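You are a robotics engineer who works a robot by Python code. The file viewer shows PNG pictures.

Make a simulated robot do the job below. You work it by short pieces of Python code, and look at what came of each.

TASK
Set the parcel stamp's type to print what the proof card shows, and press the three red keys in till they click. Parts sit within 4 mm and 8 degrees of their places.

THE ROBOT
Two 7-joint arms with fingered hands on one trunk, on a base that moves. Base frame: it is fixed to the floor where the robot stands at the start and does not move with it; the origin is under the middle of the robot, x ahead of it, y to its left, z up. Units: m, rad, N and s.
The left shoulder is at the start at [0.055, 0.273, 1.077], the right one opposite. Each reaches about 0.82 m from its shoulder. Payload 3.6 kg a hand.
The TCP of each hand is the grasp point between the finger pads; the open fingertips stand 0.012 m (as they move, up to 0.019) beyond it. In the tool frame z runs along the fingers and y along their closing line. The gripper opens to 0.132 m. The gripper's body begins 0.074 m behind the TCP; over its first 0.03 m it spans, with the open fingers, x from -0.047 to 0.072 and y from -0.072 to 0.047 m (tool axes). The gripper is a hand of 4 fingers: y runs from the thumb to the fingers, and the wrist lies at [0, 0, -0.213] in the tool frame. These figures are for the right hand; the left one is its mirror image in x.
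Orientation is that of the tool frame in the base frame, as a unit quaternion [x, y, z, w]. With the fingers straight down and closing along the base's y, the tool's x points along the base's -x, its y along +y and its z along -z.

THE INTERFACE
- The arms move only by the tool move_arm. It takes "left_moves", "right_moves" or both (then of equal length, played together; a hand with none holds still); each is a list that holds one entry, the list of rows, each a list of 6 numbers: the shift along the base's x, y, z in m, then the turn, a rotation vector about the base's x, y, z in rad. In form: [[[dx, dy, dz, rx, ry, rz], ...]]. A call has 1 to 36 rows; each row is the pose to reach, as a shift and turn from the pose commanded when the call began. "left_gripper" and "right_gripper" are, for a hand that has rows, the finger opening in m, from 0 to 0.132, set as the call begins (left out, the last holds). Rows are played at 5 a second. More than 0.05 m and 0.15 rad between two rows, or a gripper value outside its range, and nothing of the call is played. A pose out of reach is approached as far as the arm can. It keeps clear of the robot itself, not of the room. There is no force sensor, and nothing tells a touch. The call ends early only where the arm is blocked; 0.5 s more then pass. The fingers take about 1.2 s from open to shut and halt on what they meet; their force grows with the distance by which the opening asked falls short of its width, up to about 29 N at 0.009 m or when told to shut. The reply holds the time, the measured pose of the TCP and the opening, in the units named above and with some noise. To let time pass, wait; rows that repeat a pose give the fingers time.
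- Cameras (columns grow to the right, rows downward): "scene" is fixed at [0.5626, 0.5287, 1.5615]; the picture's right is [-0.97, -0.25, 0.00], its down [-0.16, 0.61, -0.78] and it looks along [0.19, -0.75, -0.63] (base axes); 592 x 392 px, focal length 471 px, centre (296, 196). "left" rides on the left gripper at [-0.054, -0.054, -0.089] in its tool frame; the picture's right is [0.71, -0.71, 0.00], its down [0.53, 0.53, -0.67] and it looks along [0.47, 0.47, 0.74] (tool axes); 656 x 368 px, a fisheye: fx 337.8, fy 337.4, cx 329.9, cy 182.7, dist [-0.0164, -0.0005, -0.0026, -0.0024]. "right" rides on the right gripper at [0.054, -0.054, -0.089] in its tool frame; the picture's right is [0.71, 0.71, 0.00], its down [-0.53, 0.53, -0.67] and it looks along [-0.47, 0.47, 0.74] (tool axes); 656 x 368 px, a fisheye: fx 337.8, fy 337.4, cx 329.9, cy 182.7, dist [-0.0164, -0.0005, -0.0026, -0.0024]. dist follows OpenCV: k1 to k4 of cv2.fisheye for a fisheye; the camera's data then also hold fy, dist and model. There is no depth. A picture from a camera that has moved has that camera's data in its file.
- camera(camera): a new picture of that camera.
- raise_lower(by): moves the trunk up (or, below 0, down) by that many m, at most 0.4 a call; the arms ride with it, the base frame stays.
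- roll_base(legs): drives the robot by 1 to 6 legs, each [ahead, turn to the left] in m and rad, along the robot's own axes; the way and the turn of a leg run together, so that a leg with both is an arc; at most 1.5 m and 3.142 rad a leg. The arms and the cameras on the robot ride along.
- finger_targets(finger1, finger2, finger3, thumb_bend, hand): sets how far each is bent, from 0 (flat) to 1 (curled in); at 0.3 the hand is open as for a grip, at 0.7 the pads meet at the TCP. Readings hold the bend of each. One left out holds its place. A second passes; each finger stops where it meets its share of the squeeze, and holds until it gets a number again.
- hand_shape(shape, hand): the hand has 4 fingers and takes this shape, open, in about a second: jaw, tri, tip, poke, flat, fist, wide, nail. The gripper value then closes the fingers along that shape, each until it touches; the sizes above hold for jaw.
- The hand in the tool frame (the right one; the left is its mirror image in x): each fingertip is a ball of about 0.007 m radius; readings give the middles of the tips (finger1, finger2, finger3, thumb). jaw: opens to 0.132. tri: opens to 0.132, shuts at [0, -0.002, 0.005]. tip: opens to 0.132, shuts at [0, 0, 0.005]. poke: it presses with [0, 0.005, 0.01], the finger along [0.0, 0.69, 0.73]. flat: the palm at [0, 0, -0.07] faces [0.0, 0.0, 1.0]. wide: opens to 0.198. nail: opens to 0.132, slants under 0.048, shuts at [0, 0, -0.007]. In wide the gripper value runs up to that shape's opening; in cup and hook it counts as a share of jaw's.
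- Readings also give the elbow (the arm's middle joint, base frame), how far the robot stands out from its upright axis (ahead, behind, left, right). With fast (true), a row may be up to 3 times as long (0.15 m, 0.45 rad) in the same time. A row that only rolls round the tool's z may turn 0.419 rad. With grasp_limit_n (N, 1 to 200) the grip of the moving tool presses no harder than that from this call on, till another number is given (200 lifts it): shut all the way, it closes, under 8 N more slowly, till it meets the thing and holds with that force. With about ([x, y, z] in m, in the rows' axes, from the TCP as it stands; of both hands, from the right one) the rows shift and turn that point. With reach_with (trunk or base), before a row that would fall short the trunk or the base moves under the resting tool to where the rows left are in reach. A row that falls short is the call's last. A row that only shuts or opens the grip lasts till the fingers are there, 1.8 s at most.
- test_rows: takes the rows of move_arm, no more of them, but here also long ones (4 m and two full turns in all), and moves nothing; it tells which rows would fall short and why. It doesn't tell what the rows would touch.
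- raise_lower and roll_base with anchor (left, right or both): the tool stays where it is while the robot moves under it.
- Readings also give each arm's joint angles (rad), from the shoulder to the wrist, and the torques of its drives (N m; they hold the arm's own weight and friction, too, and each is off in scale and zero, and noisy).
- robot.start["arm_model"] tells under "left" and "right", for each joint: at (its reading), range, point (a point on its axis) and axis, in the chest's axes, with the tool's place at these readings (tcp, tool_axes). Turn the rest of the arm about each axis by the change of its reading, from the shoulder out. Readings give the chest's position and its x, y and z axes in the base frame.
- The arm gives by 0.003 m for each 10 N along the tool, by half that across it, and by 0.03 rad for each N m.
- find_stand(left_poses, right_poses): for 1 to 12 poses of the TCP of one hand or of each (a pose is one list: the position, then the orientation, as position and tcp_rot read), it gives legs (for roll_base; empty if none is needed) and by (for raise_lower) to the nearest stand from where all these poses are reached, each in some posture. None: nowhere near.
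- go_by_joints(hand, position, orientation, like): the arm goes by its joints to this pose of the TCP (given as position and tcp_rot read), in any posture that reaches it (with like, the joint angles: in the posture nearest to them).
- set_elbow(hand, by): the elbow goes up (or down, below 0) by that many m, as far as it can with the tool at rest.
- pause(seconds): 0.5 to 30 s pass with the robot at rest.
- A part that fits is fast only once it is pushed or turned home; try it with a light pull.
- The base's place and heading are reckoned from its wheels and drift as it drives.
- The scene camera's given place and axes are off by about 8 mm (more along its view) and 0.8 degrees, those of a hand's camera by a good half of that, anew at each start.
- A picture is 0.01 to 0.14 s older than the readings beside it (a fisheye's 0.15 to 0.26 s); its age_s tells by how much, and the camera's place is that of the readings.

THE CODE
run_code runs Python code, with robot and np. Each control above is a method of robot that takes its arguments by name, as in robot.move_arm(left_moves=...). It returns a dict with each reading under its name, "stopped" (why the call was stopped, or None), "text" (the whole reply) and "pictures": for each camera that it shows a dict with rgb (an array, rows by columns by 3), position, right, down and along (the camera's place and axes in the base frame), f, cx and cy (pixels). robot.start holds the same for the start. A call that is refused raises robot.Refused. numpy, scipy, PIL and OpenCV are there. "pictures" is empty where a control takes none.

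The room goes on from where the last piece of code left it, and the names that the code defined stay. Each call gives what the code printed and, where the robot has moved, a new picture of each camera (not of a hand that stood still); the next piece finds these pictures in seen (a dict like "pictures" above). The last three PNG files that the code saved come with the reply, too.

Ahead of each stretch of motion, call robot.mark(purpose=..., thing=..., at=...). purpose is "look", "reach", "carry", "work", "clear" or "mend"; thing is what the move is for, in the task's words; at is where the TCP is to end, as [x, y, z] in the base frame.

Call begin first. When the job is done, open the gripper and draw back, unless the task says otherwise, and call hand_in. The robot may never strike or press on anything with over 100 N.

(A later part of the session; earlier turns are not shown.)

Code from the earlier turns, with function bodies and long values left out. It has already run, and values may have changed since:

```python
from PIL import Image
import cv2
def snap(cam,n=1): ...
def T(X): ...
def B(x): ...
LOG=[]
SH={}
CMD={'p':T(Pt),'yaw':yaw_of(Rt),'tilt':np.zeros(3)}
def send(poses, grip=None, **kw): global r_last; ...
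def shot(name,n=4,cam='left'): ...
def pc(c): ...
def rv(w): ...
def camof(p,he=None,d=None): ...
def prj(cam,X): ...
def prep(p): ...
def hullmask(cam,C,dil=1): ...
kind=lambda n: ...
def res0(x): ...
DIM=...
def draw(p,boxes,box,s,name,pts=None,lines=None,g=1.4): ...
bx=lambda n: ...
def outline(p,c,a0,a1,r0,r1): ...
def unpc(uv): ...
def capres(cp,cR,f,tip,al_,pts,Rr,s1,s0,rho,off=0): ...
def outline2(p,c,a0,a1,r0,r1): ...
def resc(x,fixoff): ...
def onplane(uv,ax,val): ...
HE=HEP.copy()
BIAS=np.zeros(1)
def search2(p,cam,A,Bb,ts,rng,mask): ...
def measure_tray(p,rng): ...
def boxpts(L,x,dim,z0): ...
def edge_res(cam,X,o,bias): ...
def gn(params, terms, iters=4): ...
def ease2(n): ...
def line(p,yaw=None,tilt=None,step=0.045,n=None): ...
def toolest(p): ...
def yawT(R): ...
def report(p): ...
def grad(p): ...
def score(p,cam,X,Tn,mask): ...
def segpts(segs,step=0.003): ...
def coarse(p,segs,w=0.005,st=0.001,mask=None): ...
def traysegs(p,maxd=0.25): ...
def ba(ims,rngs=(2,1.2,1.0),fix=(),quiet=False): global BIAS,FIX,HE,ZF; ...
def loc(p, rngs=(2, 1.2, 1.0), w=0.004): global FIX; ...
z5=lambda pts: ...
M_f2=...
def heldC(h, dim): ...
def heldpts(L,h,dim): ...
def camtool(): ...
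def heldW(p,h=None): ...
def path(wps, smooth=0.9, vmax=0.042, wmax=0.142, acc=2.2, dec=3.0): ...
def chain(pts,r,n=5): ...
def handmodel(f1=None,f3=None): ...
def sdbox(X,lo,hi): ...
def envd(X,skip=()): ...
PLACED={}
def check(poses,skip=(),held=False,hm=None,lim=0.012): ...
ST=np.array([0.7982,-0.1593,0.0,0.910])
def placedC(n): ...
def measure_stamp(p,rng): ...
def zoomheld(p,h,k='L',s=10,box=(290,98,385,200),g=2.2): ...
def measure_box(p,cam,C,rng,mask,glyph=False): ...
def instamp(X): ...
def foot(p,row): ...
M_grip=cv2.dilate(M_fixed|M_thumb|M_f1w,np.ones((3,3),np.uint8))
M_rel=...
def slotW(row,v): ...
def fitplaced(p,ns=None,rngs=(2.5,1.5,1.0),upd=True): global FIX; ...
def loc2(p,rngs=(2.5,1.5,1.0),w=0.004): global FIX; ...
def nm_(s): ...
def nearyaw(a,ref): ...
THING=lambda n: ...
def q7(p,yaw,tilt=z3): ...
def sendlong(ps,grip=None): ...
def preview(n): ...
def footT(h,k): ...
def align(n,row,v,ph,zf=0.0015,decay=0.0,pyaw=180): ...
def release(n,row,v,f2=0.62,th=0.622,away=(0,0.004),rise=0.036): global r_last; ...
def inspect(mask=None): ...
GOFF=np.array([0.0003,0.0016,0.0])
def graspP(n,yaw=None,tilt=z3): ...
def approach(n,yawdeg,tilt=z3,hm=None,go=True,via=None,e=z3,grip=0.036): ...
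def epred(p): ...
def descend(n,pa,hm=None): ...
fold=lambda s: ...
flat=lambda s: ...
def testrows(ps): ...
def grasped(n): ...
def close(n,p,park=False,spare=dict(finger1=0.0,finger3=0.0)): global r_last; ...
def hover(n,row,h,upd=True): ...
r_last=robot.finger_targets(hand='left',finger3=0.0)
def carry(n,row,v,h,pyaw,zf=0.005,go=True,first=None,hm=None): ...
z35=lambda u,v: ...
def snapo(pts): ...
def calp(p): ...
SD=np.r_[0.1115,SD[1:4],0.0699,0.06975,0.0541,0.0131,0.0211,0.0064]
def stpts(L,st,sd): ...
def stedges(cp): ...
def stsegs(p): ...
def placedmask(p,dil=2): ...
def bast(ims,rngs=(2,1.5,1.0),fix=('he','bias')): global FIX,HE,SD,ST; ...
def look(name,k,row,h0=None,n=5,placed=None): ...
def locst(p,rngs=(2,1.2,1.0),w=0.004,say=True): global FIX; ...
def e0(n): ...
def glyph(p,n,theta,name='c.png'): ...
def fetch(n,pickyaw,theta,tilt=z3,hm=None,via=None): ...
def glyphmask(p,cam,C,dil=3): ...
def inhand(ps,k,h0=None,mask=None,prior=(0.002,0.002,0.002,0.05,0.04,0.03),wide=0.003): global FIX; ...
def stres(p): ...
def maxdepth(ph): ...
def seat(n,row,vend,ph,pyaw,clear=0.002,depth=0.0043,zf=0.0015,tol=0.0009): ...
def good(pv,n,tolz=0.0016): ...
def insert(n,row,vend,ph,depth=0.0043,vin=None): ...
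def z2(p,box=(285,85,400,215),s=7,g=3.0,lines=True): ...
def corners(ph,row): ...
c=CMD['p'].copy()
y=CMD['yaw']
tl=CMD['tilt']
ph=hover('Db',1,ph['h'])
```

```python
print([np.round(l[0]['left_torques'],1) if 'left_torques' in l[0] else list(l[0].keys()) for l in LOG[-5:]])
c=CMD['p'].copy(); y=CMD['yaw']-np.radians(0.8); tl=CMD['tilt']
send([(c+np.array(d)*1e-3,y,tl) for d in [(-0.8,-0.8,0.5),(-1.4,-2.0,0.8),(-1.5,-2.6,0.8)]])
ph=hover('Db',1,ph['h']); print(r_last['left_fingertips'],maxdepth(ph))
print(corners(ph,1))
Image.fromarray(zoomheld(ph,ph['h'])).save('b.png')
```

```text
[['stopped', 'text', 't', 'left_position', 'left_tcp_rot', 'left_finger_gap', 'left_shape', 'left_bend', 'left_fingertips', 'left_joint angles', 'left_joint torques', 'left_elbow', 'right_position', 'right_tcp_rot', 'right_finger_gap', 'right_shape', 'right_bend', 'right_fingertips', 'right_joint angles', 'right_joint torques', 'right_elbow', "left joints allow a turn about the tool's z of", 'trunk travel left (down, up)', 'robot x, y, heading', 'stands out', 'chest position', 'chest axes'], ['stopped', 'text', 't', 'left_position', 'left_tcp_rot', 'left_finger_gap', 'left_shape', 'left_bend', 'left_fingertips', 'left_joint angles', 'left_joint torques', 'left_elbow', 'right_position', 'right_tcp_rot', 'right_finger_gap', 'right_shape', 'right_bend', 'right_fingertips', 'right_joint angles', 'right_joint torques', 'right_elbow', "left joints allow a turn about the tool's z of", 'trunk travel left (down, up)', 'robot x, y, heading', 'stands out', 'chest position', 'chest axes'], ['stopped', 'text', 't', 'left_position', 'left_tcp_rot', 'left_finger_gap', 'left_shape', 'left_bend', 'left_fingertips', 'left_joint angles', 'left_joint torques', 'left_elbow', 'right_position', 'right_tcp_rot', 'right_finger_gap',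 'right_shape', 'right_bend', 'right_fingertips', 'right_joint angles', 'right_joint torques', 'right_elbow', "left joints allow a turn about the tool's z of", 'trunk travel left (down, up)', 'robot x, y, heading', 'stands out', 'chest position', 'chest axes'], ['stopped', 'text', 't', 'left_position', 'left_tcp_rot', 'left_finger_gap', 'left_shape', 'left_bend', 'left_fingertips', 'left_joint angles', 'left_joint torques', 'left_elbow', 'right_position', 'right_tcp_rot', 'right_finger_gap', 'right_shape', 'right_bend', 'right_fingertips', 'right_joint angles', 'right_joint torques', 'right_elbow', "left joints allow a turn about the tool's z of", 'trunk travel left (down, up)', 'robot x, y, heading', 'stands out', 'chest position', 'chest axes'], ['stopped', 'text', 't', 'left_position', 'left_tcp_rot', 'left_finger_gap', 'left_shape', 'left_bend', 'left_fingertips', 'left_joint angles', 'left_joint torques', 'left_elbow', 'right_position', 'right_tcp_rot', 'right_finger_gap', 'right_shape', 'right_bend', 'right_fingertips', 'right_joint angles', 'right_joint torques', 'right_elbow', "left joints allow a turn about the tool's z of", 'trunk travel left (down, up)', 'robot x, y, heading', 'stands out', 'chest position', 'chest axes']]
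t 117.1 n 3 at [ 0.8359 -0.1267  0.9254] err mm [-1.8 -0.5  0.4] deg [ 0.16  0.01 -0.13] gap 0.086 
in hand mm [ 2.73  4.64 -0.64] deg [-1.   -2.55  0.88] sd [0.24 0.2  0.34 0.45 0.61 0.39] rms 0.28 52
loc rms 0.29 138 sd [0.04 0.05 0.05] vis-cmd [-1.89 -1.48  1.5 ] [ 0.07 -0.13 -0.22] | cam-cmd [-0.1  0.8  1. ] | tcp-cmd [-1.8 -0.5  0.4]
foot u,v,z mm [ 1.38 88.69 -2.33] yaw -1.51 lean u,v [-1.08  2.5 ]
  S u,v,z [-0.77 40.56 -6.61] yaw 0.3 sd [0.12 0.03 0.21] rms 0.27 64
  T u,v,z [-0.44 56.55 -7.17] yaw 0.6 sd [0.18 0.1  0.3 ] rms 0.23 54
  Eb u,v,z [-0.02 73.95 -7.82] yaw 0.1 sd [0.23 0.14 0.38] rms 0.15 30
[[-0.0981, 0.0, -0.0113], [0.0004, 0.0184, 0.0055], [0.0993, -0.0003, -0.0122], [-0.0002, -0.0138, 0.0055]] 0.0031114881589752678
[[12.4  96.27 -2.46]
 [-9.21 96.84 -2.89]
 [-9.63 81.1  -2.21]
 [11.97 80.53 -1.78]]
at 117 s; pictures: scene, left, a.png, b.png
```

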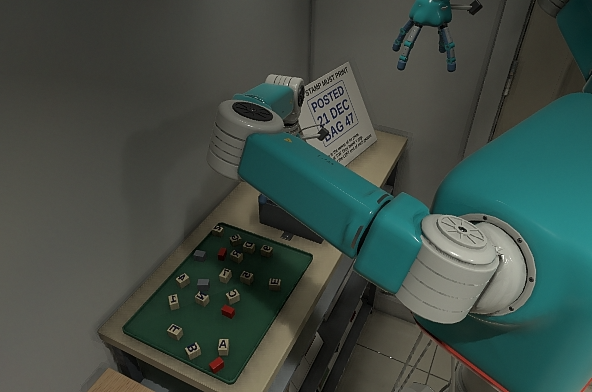

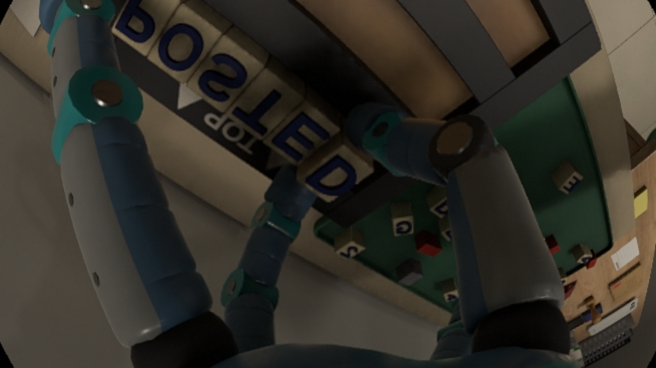

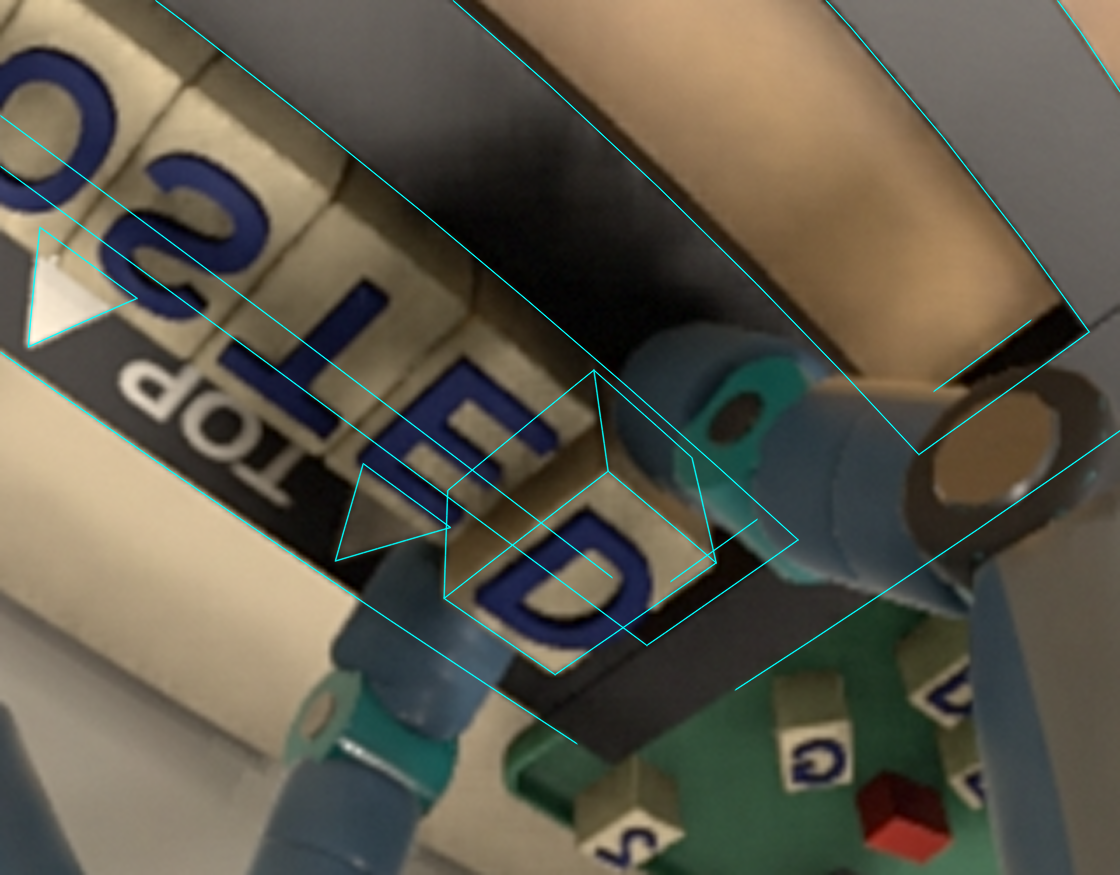

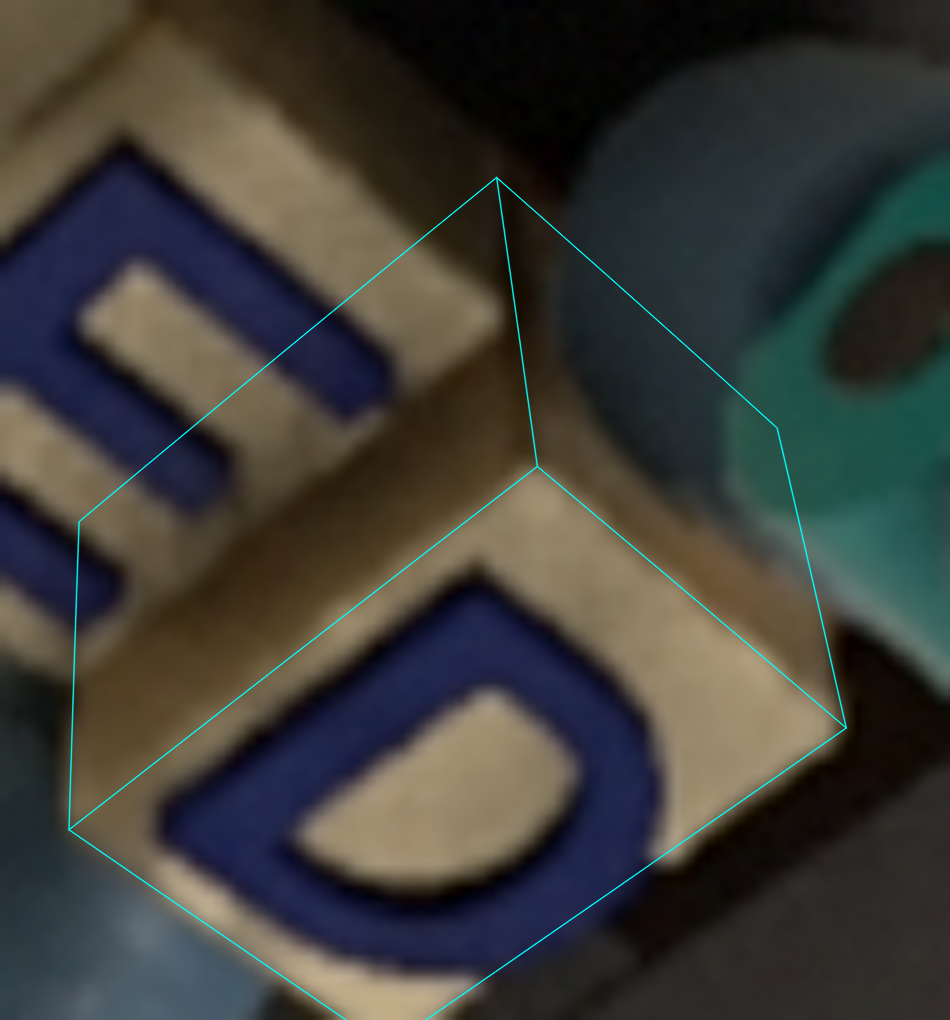

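```python
pr=snap('right',24)
print(T(pr['position']),pr['f'],pr['cx'],pr['cy'])
def prj_raw(p,Xb):
    Xc=(np.atleast_2d(Xb)-np.array(p['position']))@np.array([p['right'],p['down'],p['along']]).T
    K=np.array([[337.8,0,p['cx']],[0,337.4,p['cy']],[0,0,1]]); D=np.array([-0.0164,-0.0005,-0.0026,-0.0024])
    return cv2.fisheye.projectPoints(Xc[None].astype(float),np.zeros(3),np.zeros(3),K,D)[0][0]
s=slotW(1,0.089); uv=prj_raw(pr,B([s[0],s[1],0.92]))[0]; print(uv)
x0,y0=int(uv[0])-50,max(0,int(uv[1])-40)
im=cv2.resize(pr['avg'][y0:y0+80,x0:x0+100],None,fx=10,fy=10,interpolation=cv2.INTER_CUBIC)
Image.fromarray(np.clip(255*(np.clip(im*1.8,0,255)/255)**0.8,0,255).astype(np.uint8)).save('c.png')
Image.fromarray(pr['rgb']).save('b.png')
print([np.round(l[0]['left_joint torques'],1) for l in LOG[-7:]])
```

```text
[ 0.5614 -0.4229  1.2436] 337.8 329.9 182.7
[442.1862 221.829 ]
[array([16.7,  5.4,  5.4, -1.6, -0.2, -0.3, -0.1]), array([17.3,  6.1,  5.7, -1.3,  0. , -0.2, -0.2]), array([18. ,  6.6,  5.6, -1.3,  0. , -0.2, -0.1]), array([16.9,  6.3,  5.6, -1.8,  0. , -0.2, -0.2]), array([17. ,  6.4,  5.6, -1.4, -0. , -0.2, -0.2]), array([14.4,  4. ,  4.1, -0.6,  0.1, -0.4, -0.2]), array([15.6,  4.1,  4.6, -0.6,  0.3, -0.4, -0.1])]
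at 117 s; pictures: c.png, b.png
```

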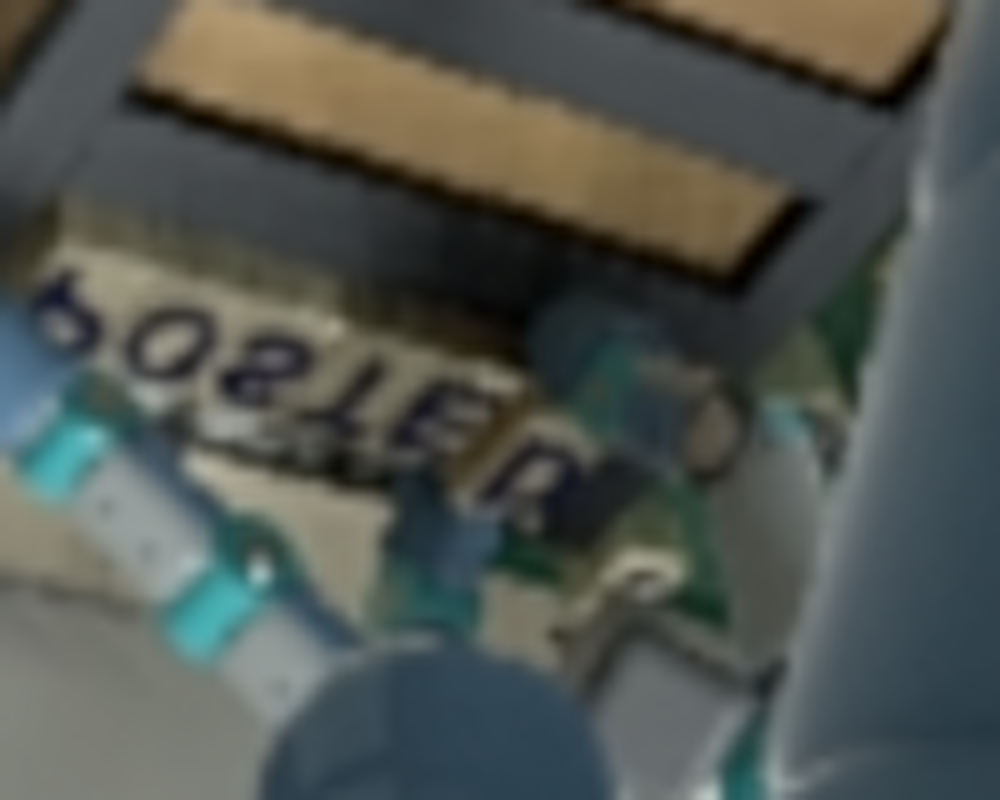

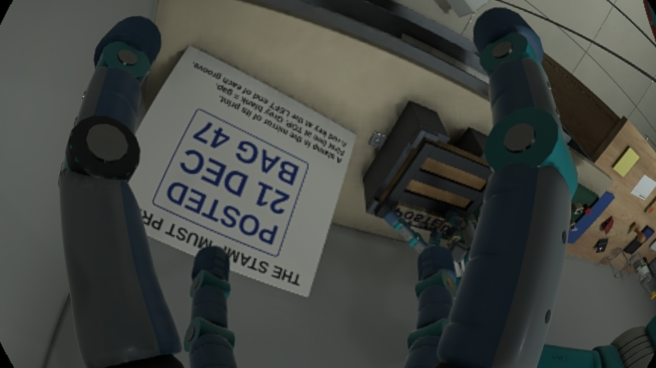

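```python
print(r_last['left_bend'],r_last['left_fingertips'])
for k,p in SH.items():
    if k[0] in 'VH' and 'read' in p:
        print(k,p['read']['left_bend'],np.array(p['read']['left_fingertips'])[[1,3]][:,1:].ravel()*1e3)
```

```text
[0.0, 0.62, 0.0, 0.67] [[-0.0981, 0.0, -0.0113], [0.0004, 0.0184, 0.0055], [0.0993, -0.0003, -0.0122], [-0.0002, -0.0138, 0.0055]]
H4 [0.0, 0.64, 0.0, 0.65] [ 16.6   5.4 -16.3   5.8]
H5 [0.0, 0.64, 0.0, 0.65] [ 16.6   5.4 -16.3   5.8]
H6 [0.0, 0.64, 0.0, 0.65] [ 16.6   5.4 -15.    4.7]
V7 [0.0, 0.62, 0.0, 0.62] [ 19.7   4.9 -20.3   3.9]
H11 [0.0, 0.64, 0.0, 0.65] [ 15.4   4.8 -15.1   5.8]
H12 [0.0, 0.64, 0.0, 0.65] [ 15.4   4.8 -15.1   5.8]
H13 [0.0, 0.63, 0.0, 0.65] [ 17.5   6.3 -16.2   5.7]
V14 [0.0, 0.62, 0.0, 0.62] [ 19.6   4.9 -19.8   6.3]
H20 [0.0, 0.65, 0.14, 0.67] [ 15.1   5.4 -16.4   7.3]
H21 [0.0, 0.65, 0.14, 0.67] [ 15.1   5.4 -16.4   7.3]
H22 [0.0, 0.65, 0.14, 0.67] [ 15.1   5.4 -16.4   7.3]
H23 [0.0, 0.62, 0.07, 0.67] [ 18.9   6.  -14.3   5.7]
V24 [0.0, 0.62, 0.0, 0.62] [ 20.5   4.9 -19.9   5.8]
H28 [0.0, 0.64, 0.0, 0.64] [ 16.8   5.5 -15.1   5.3]
H29 [0.0, 0.64, 0.0, 0.64] [ 16.8   5.5 -15.1   5.3]
H30 [0.0, 0.64, 0.0, 0.64] [ 16.8   5.5 -15.1   5.3]
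H31 [0.0, 0.63, 0.0, 0.66] [ 17.1   5.3 -15.5   6.5]
V32 [0.0, 0.62, 0.0, 0.62] [ 19.8   6.4 -19.7   4.2]
H36 [0.0, 0.63, 0.0, 0.65] [ 17.    6.3 -15.1   4.5]
H37 [0.0, 0.63, 0.0, 0.65] [ 17.    6.3 -15.1   4.5]
H38 [0.0, 0.63, 0.0, 0.65] [ 17.    6.3 -15.1   4.5]
H39 [0.0, 0.63, 0.0, 0.65] [ 17.    6.3 -15.1   4.5]
H40 [0.0, 0.63, 0.0, 0.65] [ 18.    6.3 -15.1   4.5]
H41 [0.0, 0.64, 0.0, 0.66] [ 17.    4.7 -16.1   7.1]
H42 [0.0, 0.63, 0.0, 0.64] [ 18.    5.9 -14.5   3.3]
H43 [0.0, 0.63, 0.0, 0.64] [ 18.    5.9 -14.5   3.3]
H44 [0.0, 0.63, 0.0, 0.64] [ 18.8   6.  -13.9   4. ]
H45 [0.0, 0.63, 0.0, 0.64] [ 18.8   6.  -13.9   4. ]
H46 [0.0, 0.63, 0.0, 0.64] [ 18.8   6.  -13.9   4. ]
H47 [0.0, 0.63, 0.0, 0.64] [ 18.8   6.  -13.9   4. ]
H48 [0.0, 0.64, 0.0, 0.66] [ 16.2   6.1 -15.6   6.8]
H49 [0.0, 0.62, 0.0, 0.67] [ 18.4   5.5 -13.8   5.5]
at 117 s; pictures: none, as the robot has not moved
```

```python
r_last=robot.finger_targets(hand='left',finger2=0.630,thumb_bend=0.638); print(r_last['left_bend'],r_last['left_fingertips'],np.round(r_last['left_joint torques'],1))
p=shot(nm_('V'),5); camof(p); 
Image.fromarray(zoomheld(p,None)).save('b.png')
```

```text
[0.0, 0.63, 0.0, 0.64] [[-0.0981, 0.0, -0.0113], [-0.0005, 0.0167, 0.0058], [0.0993, -0.0003, -0.0122], [0.0002, -0.0181, 0.0056]] [14.5  4.5  4.6  0.1  0.5 -0.2 -0.1]
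Traceback (most recent call last):
  File "code83", line 3, in <module>
    Image.fromarray(zoomheld(p,None)).save('b.png')
                    ~~~~~~~~^^^^^^^^
  File "code31", line 3, in zoomheld
    P_,R_=toolest(p); return draw(p,[heldC(h,DIM[k])@R_.T+P_] if h is not None else [],box,s,None,None,None,g)
          ~~~~~~~^^^
  File "code22", line 9, in toolest
    P_,R_=p['t0']; d=p['d']; R_=rv(d[3:])@R_; return P_+d[:3],R_
                     ~^^^^^
KeyError: 'd'
at 118 s; pictures: scene
```

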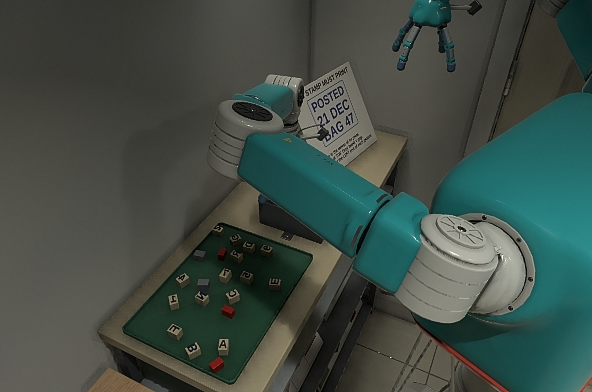

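```python
p['d']=np.zeros(6); Image.fromarray(zoomheld(p,None)).save('b.png')
draw(p,[],(170,10,490,260),3.5,'a.png',None,None,g=2);
```

```text
at 118 s; pictures: b.png, a.png
```

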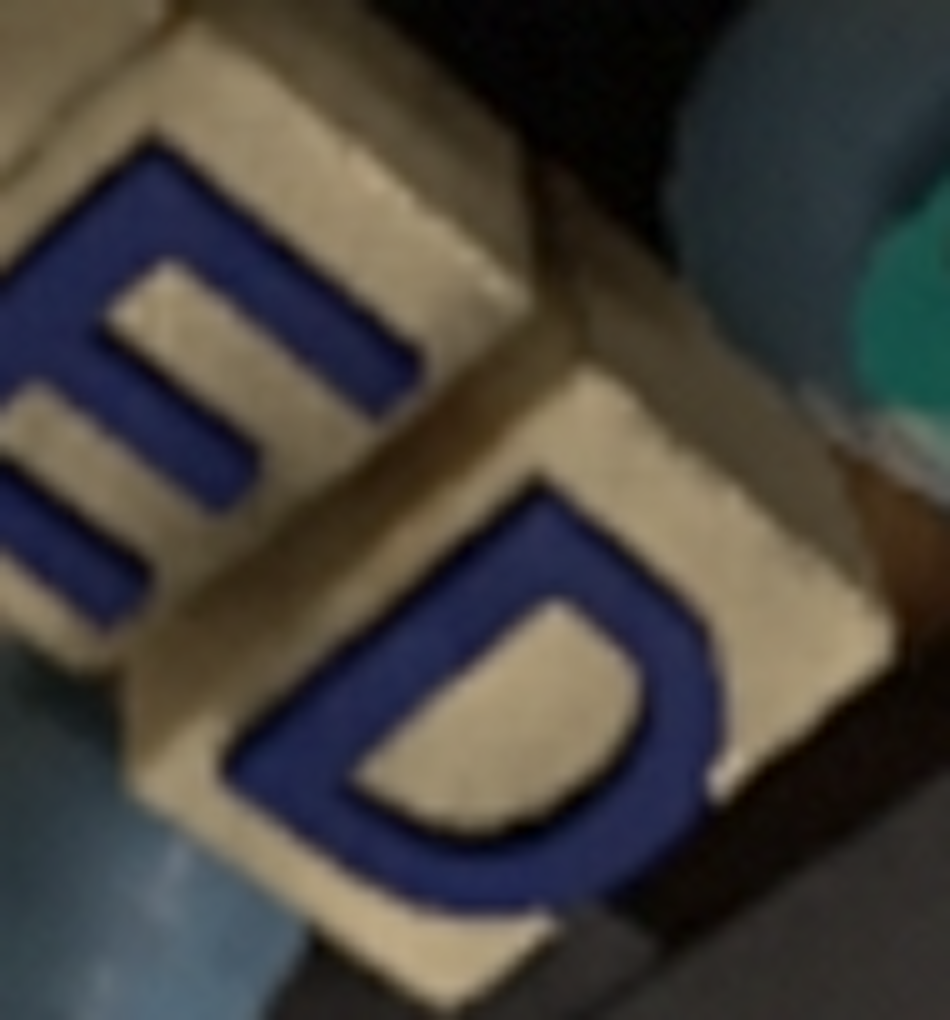

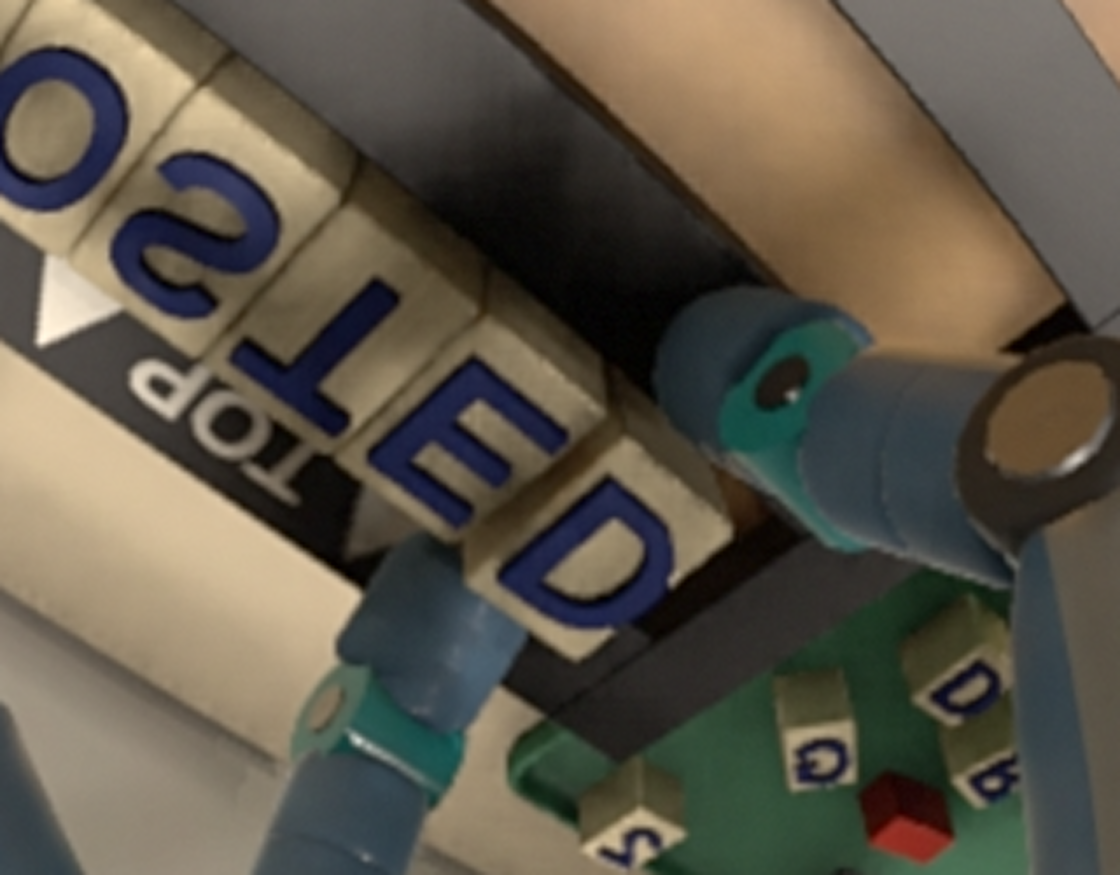

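```python
ph=hover('Db',1,np.array([0.003,0.001,0.001,-0.13,-0.03,0]))
print(corners(ph,1))
Image.fromarray(zoomheld(ph,ph['h'])).save('b.png')
```

```text
in hand mm [2.62 2.21 0.63] deg [-4.1   0.73 -1.4 ] sd [0.41 0.35 0.55 1.12 1.12 0.79] rms 0.19 25
loc rms 0.3 132 sd [0.05 0.05 0.05] vis-cmd [-1.31 -2.29  2.03] [ 0.02  0.01 -0.16] | cam-cmd [-0.4  1.2  1.1] | tcp-cmd [-0.3 -0.3  0.8]
foot u,v,z mm [ 0.44 88.78 -3.06] yaw 0.78 lean u,v [-4.09 -0.76]
  S u,v,z [-0.65 40.55 -6.5 ] yaw 0.1 sd [0.12 0.03 0.21] rms 0.25 66
  T u,v,z [-0.33 56.5  -7.04] yaw 0.4 sd [0.17 0.09 0.29] rms 0.19 53
  Eb u,v,z [-0.59 73.6  -6.86] yaw 0.1 sd [0.22 0.14 0.37] rms 0.17 31
[[ 11.1   96.8   -2.2 ]
 [-10.46  96.51  -3.74]
 [-10.23  80.75  -3.93]
 [ 11.33  81.05  -2.39]]
at 118 s; pictures: a.png, b.png
```

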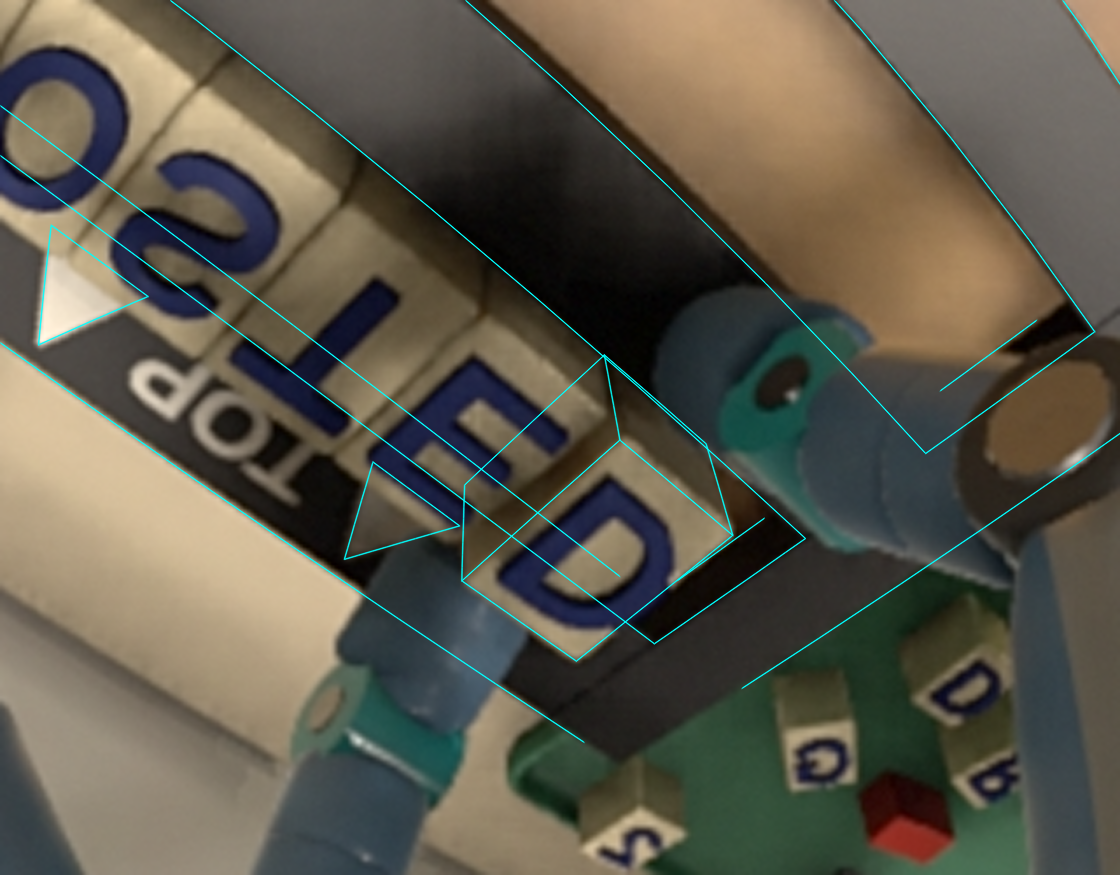

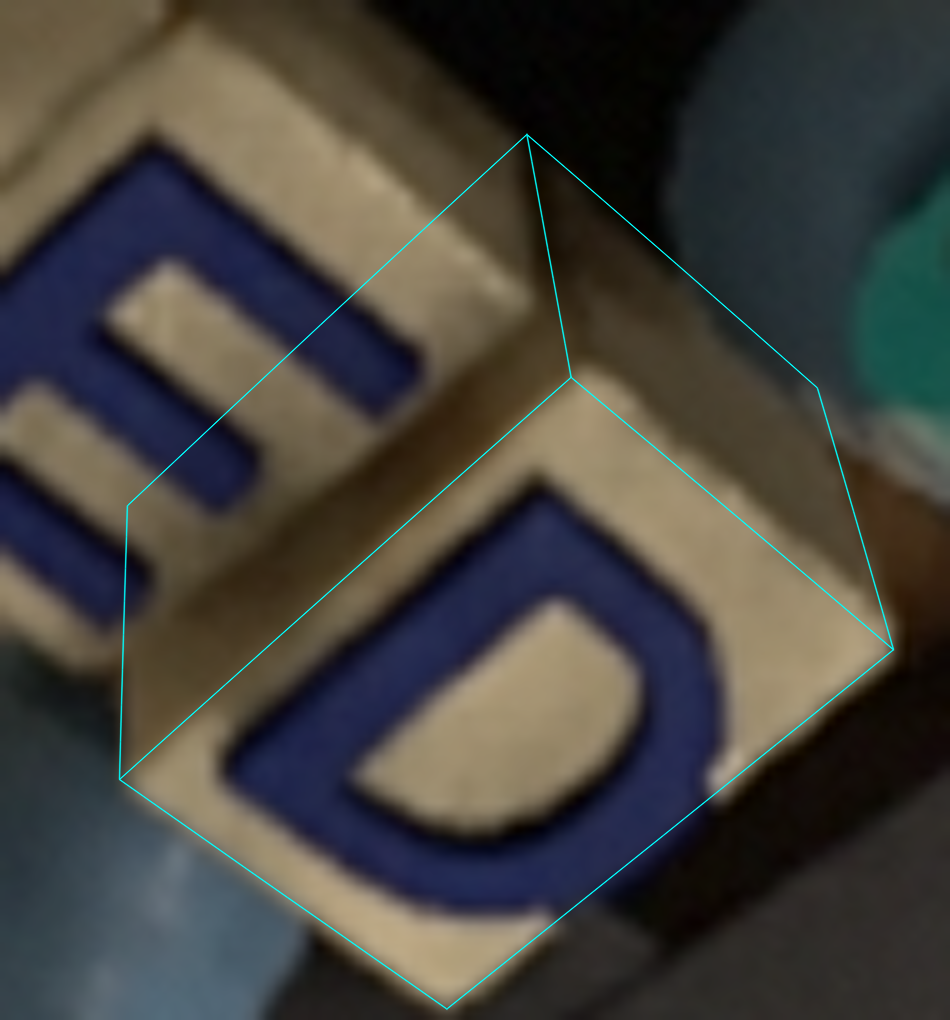

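```python
r_last=robot.finger_targets(hand='left',finger2=0.615,thumb_bend=0.625); print(r_last['left_bend'],r_last['left_fingertips'],np.round(r_last['left_joint torques'],1))
p=shot(nm_('V'),5); p['d']=np.zeros(6); camof(p); 
Image.fromarray(zoomheld(p,None)).save('b.png')
draw(p,[],(170,10,490,260),3.5,'a.png',None,None,g=2);
```

```text
[0.0, 0.62, 0.0, 0.61] [[-0.0981, 0.0, -0.0113], [0.0001, 0.0201, 0.0054], [0.0993, -0.0003, -0.0122], [-0.0002, -0.0213, 0.0051]] [16.   5.7  4.6 -0.7  0.1 -0.2 -0.1]
at 120 s; pictures: scene, b.png, a.png
```

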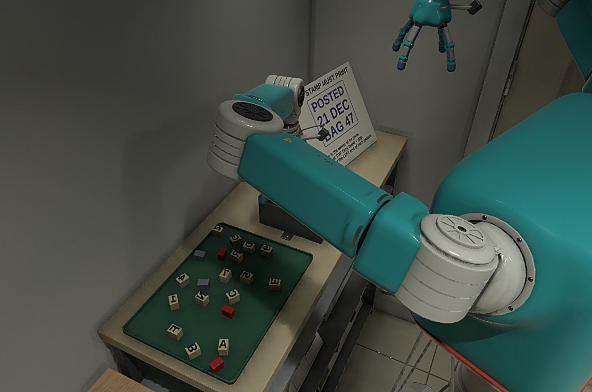

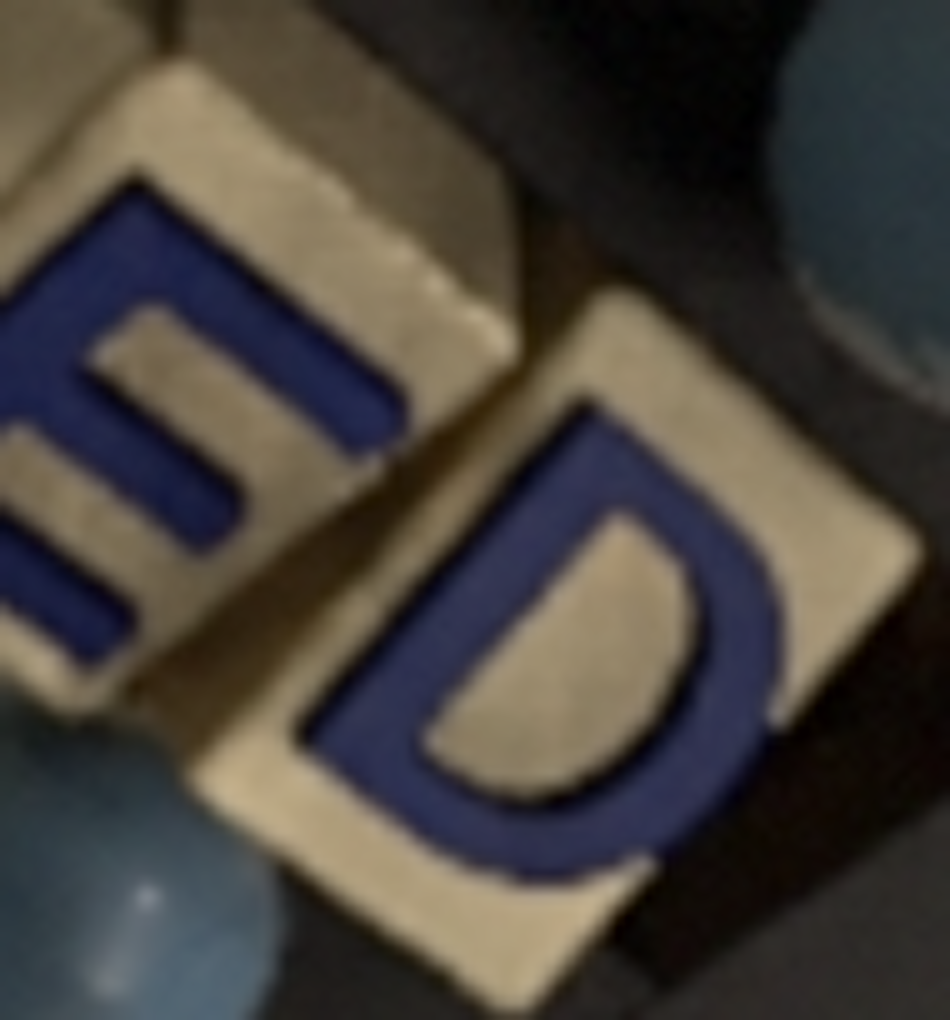

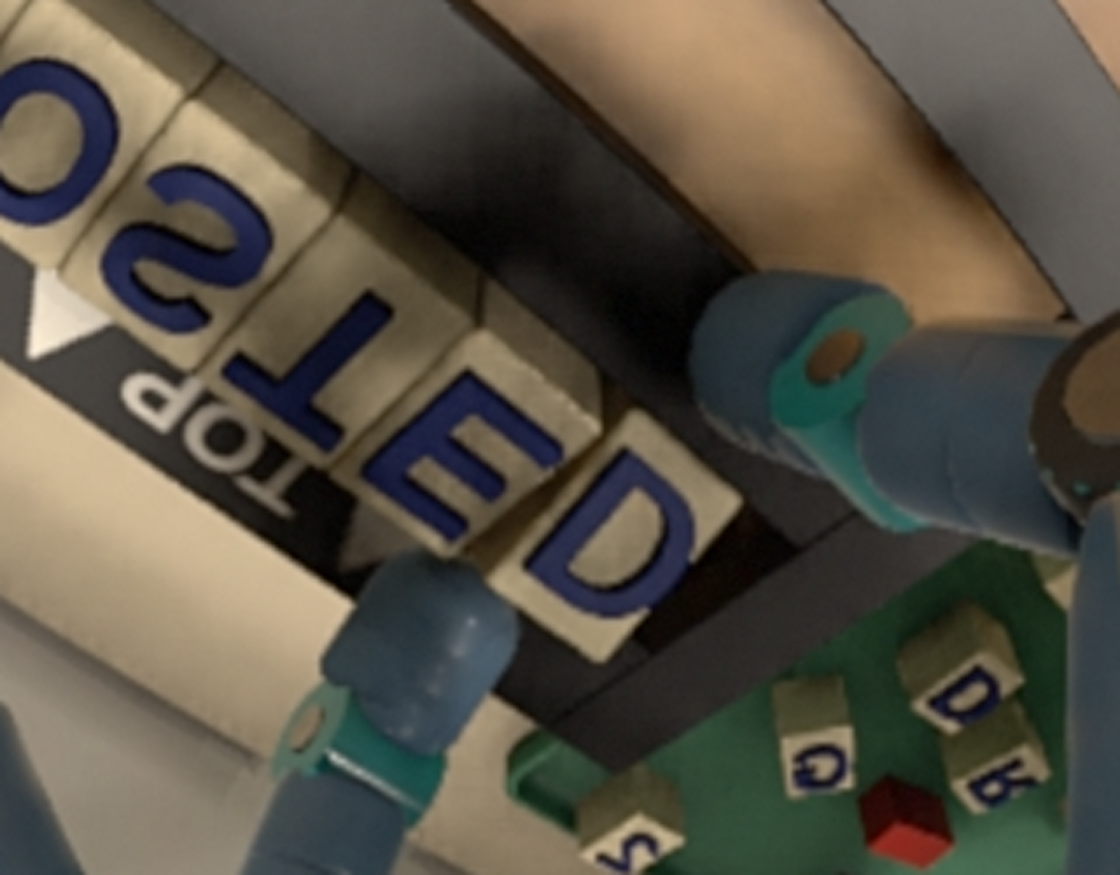

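```python
p['mask']=M_rel|M_grip|M_f2|hullmask(camtool(),heldC(np.array([0.003,0.0,0.002,-0.35,0,0]),DIM['L']),8); p['placed']=list(PLACED); locst(p)
cam=camof(p)
def zb(x,y,s=10,box=(290,98)): return np.array([(x+.5)/s-.5+box[0],(y+.5)/s-.5+box[1]])
obs=np.array([zb(612,278),zb(930,548),zb(515,1022),zb(186,784)])  # near-right, near-left, far-left, far-right top corners
from scipy.optimize import least_squares
def boxfree(x,dim=np.array([0.022,0.016,0.0175])):
    L=np.array([[-.5,-.5,1],[-.5,.5,1],[.5,.5,1],[.5,-.5,1],[-.5,-.5,0],[-.5,.5,0],[.5,.5,0],[.5,-.5,0]])*dim
    s=slotW(1,0.089); return L@rv(x[3:]).T+np.r_[s[:2],ST[3]]+x[:3]
f=least_squares(lambda x:(prj(cam,boxfree(x)[:4])-obs).ravel(),np.array([0.002,0,-0.004,0,-0.36,0]),x_scale=[1e-3]*3+[0.05]*3)
print(np.round(f.x[:3]*1e3,2),np.degrees(f.x[3:]),np.round(f.fun,2))
print(np.round((instamp(boxfree(f.x))-[0.04,-SD[0]/2,0])*1e3,1))
P_,R_=toolest(p); print('tool',np.round((instamp(P_)-[0.04,-SD[0]/2,0])*1e3,2))
print('tips',np.round((instamp((np.array(r_last['left_fingertips'])[[1,3]]+[0,0.0012,0])@R_.T+P_)-[0.04,-SD[0]/2,0])*1e3,1))
```

```text
loc rms 0.32 125 sd [0.04 0.05 0.05] vis-cmd [-2.05 -2.34  0.44] [ 0.05 -0.   -0.26] | cam-cmd [-0.1 -0.6  1.3] | tcp-cmd [-0.5 -0.6  0.5]
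[ 2.73 -0.09 -4.48] [ -0.1353 -22.6103   0.2073] [ 0.19 -0.13 -0.25  0.21  0.35 -0.16 -0.29  0.08]
[[-14.1  80.9   7.5]
 [-14.2  96.9   7.4]
 [  6.1  97.   15.9]
 [  6.2  81.   15.9]
 [ -7.4  80.8  -8.7]
 [ -7.5  96.8  -8.7]
 [ 12.8  97.   -0.3]
 [ 12.9  81.   -0.2]]
tool [-3.77 85.91 13.2 ]
tips [[ 17.5  85.8   7.8]
 [-23.9  86.    8.1]]
at 120 s; pictures: none, as the robot has not moved
```

```python
c=CMD['p'].copy(); y=CMD['yaw']; tl=CMD['tilt']
robot.mark(purpose='mend',thing='letter D',at=[float(x) for x in B(c+[0,0.0034,0.0004])])
send([(c+np.array(d)*1e-3,y,tl) for d in [(0,1.5,0.8),(0,3.2,0.8),(0,3.4,0.4)]])
r_last=robot.finger_targets(hand='left',finger2=0.648,thumb_bend=0.652); print(r_last['left_bend'],r_last['left_fingertips'],np.round(r_last['left_joint torques'],1))
p=shot(nm_('V'),5); p['d']=np.zeros(6); camof(p); 
Image.fromarray(zoomheld(p,None)).save('b.png')
draw(p,[],(170,10,490,260),3.5,'a.png',None,None,g=2);
```

```text
t 120.9 n 3 at [ 0.8382 -0.1236  0.9251] err mm [ 0.4 -0.7 -0.3] deg [ 0.06  0.25 -0.06] gap 0.0868 
[0.0, 0.63, 0.0, 0.65] [[-0.0981, 0.0, -0.0113], [-0.0001, 0.018, 0.0057], [0.0993, -0.0003, -0.0122], [-0.0003, -0.0131, 0.0039]] [16.   5.7  4.5 -1.2 -0.1 -0.2 -0.2]
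at 122 s; pictures: scene, left, b.png, a.png
```

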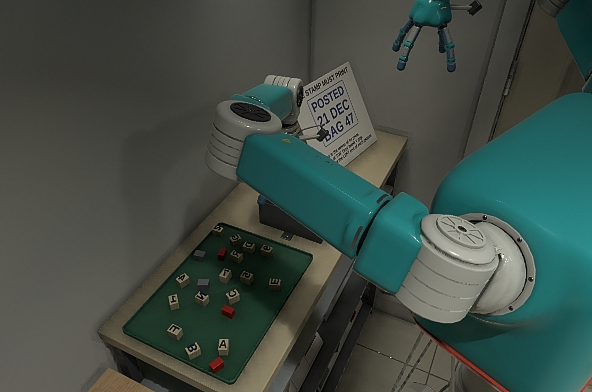

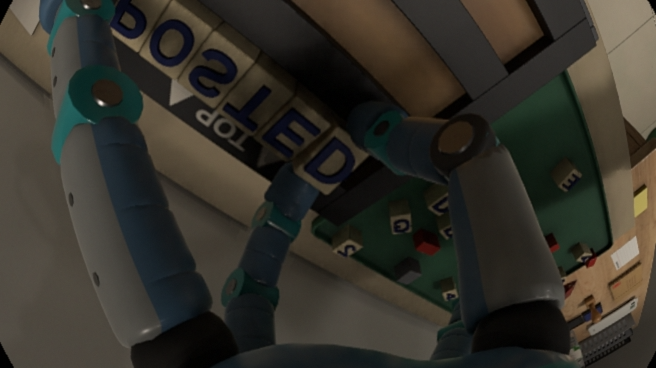

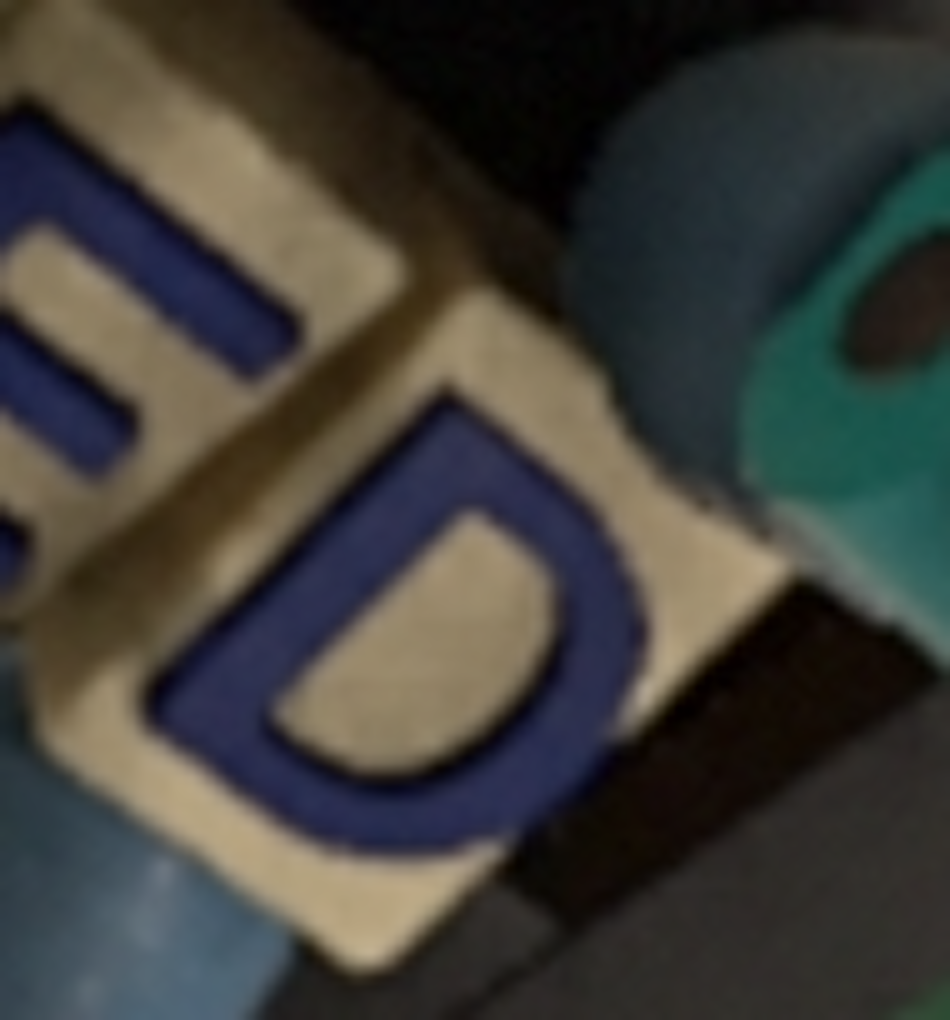

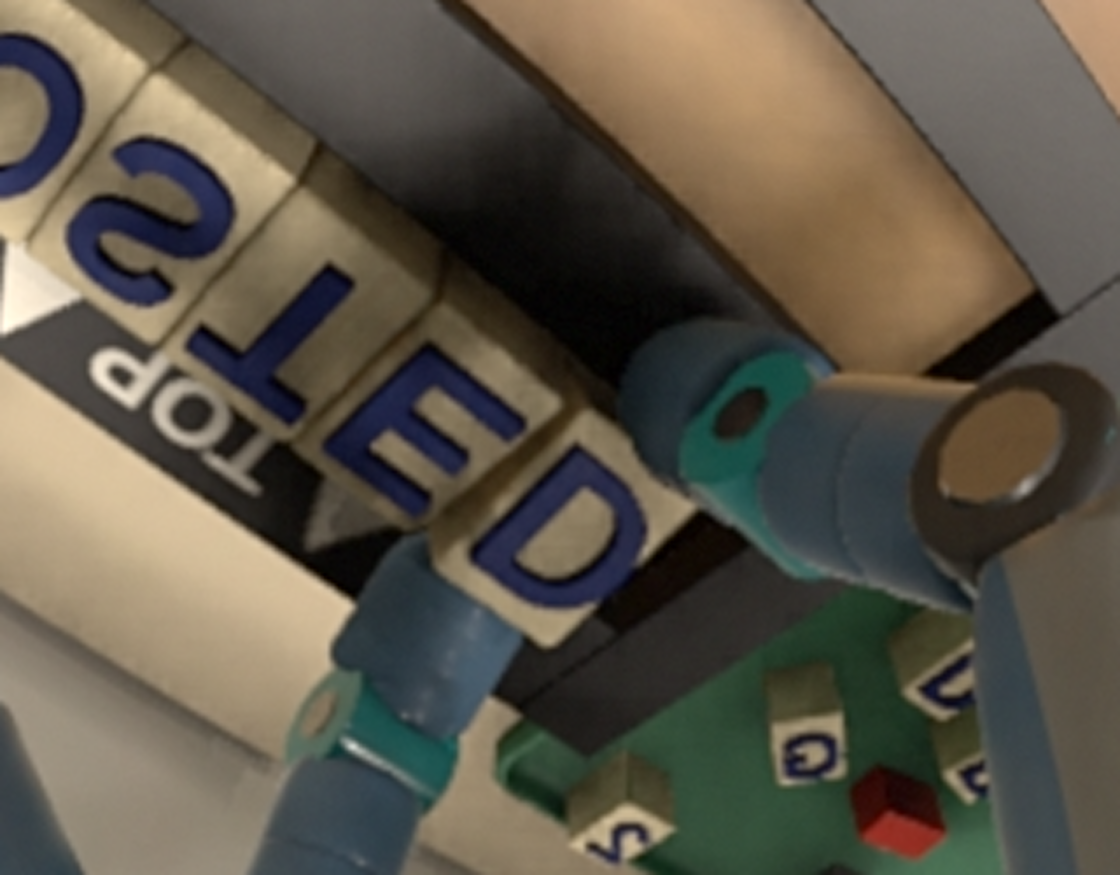

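```python
def fitcorners(p,pts,x0):
    p['mask']=M_rel|M_grip|M_f2|hullmask(camtool(),heldC(np.array([0.001,0.002,0.002,-0.2,0,0]),DIM['L']),10); p['placed']=list(PLACED); locst(p); cam=camof(p)
    obs=np.array([zb(*q) for q in pts])
    f=least_squares(lambda x:(prj(cam,boxfree(x)[:4])-obs).ravel(),np.array(x0),x_scale=[1e-3]*3+[0.05]*3)
    print(np.round(f.x[:3]*1e3,2),np.degrees(f.x[3:]),np.round(f.fun,2))
    print(np.round((instamp(boxfree(f.x))-[0.04,-SD[0]/2,0])*1e3,1))
    P_,R_=toolest(p); print('tool',np.round((instamp(P_)-[0.04,-SD[0]/2,0])*1e3,2))
    print('tips',np.round((instamp((np.array(r_last['left_fingertips'])[[1,3]]+[0,0.0012,0])@R_.T+P_)-[0.04,-SD[0]/2,0])*1e3,1)); return f.x
xx=fitcorners(p,[(474,279),(803,563),(362,985),(32,742)],[0.002,0,-0.003,0,-0.25,0])
```

```text
loc rms 0.27 109 sd [0.04 0.06 0.05] vis-cmd [-3.29 -1.69  1.49] [-0.   -0.13  0.03] | cam-cmd [0.9 0.6 1.2] | tcp-cmd [ 0.5 -0.9  0. ]
[ 2.73  1.22 -4.96] [  1.7636 -14.0669   0.1138] [ 0.18  0.07 -0.21 -0.01  0.32  0.03 -0.28 -0.09]
[[-12.1  81.7   9.1]
 [-12.3  97.7   9.6]
 [  9.1  97.7  14.9]
 [  9.2  81.7  14.4]
 [ -7.9  82.2  -7.9]
 [ -8.   98.2  -7.4]
 [ 13.3  98.2  -2. ]
 [ 13.5  82.2  -2.5]]
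tool [-5.02 89.96 14.65]
tips [[ 14.2  89.7   9. ]
 [-16.9  89.7  10.7]]
at 122 s; pictures: none, as the robot has not moved
```

```python
c=CMD['p'].copy(); y=CMD['yaw']; a=np.radians(5)
send([(c+np.array(d)*1e-3,y,np.array([a*s,0,0])) for d,s in [((-0.3,0,1.9),0.25),((-1.3,0,3.1),0.7),((-2.1,0,3.4),1)]])
print(r_last['left_bend'],r_last['left_fingertips'],np.round(r_last['left_joint torques'],1))
p=shot(nm_('V'),5); p['d']=np.zeros(6); camof(p); 
Image.fromarray(zoomheld(p,None)).save('b.png')
draw(p,[],(170,10,490,260),3.5,'a.png',None,None,g=2);
```

```text
t 123.2 n 3 at [ 0.8353 -0.1228  0.9281] err mm [-0.4  0.  -0.7] deg [ 0.11  0.22 -0.06] gap 0.0851 
[0.0, 0.63, 0.0, 0.63] [[-0.0981, 0.0, -0.0113], [-0.0001, 0.018, 0.0057], [0.0993, -0.0003, -0.0122], [0.0002, -0.0132, 0.0017]] [17.9  5.6  5.1 -1.2  0.1 -0.1 -0.1]
at 123 s; pictures: scene, left, b.png, a.png
```

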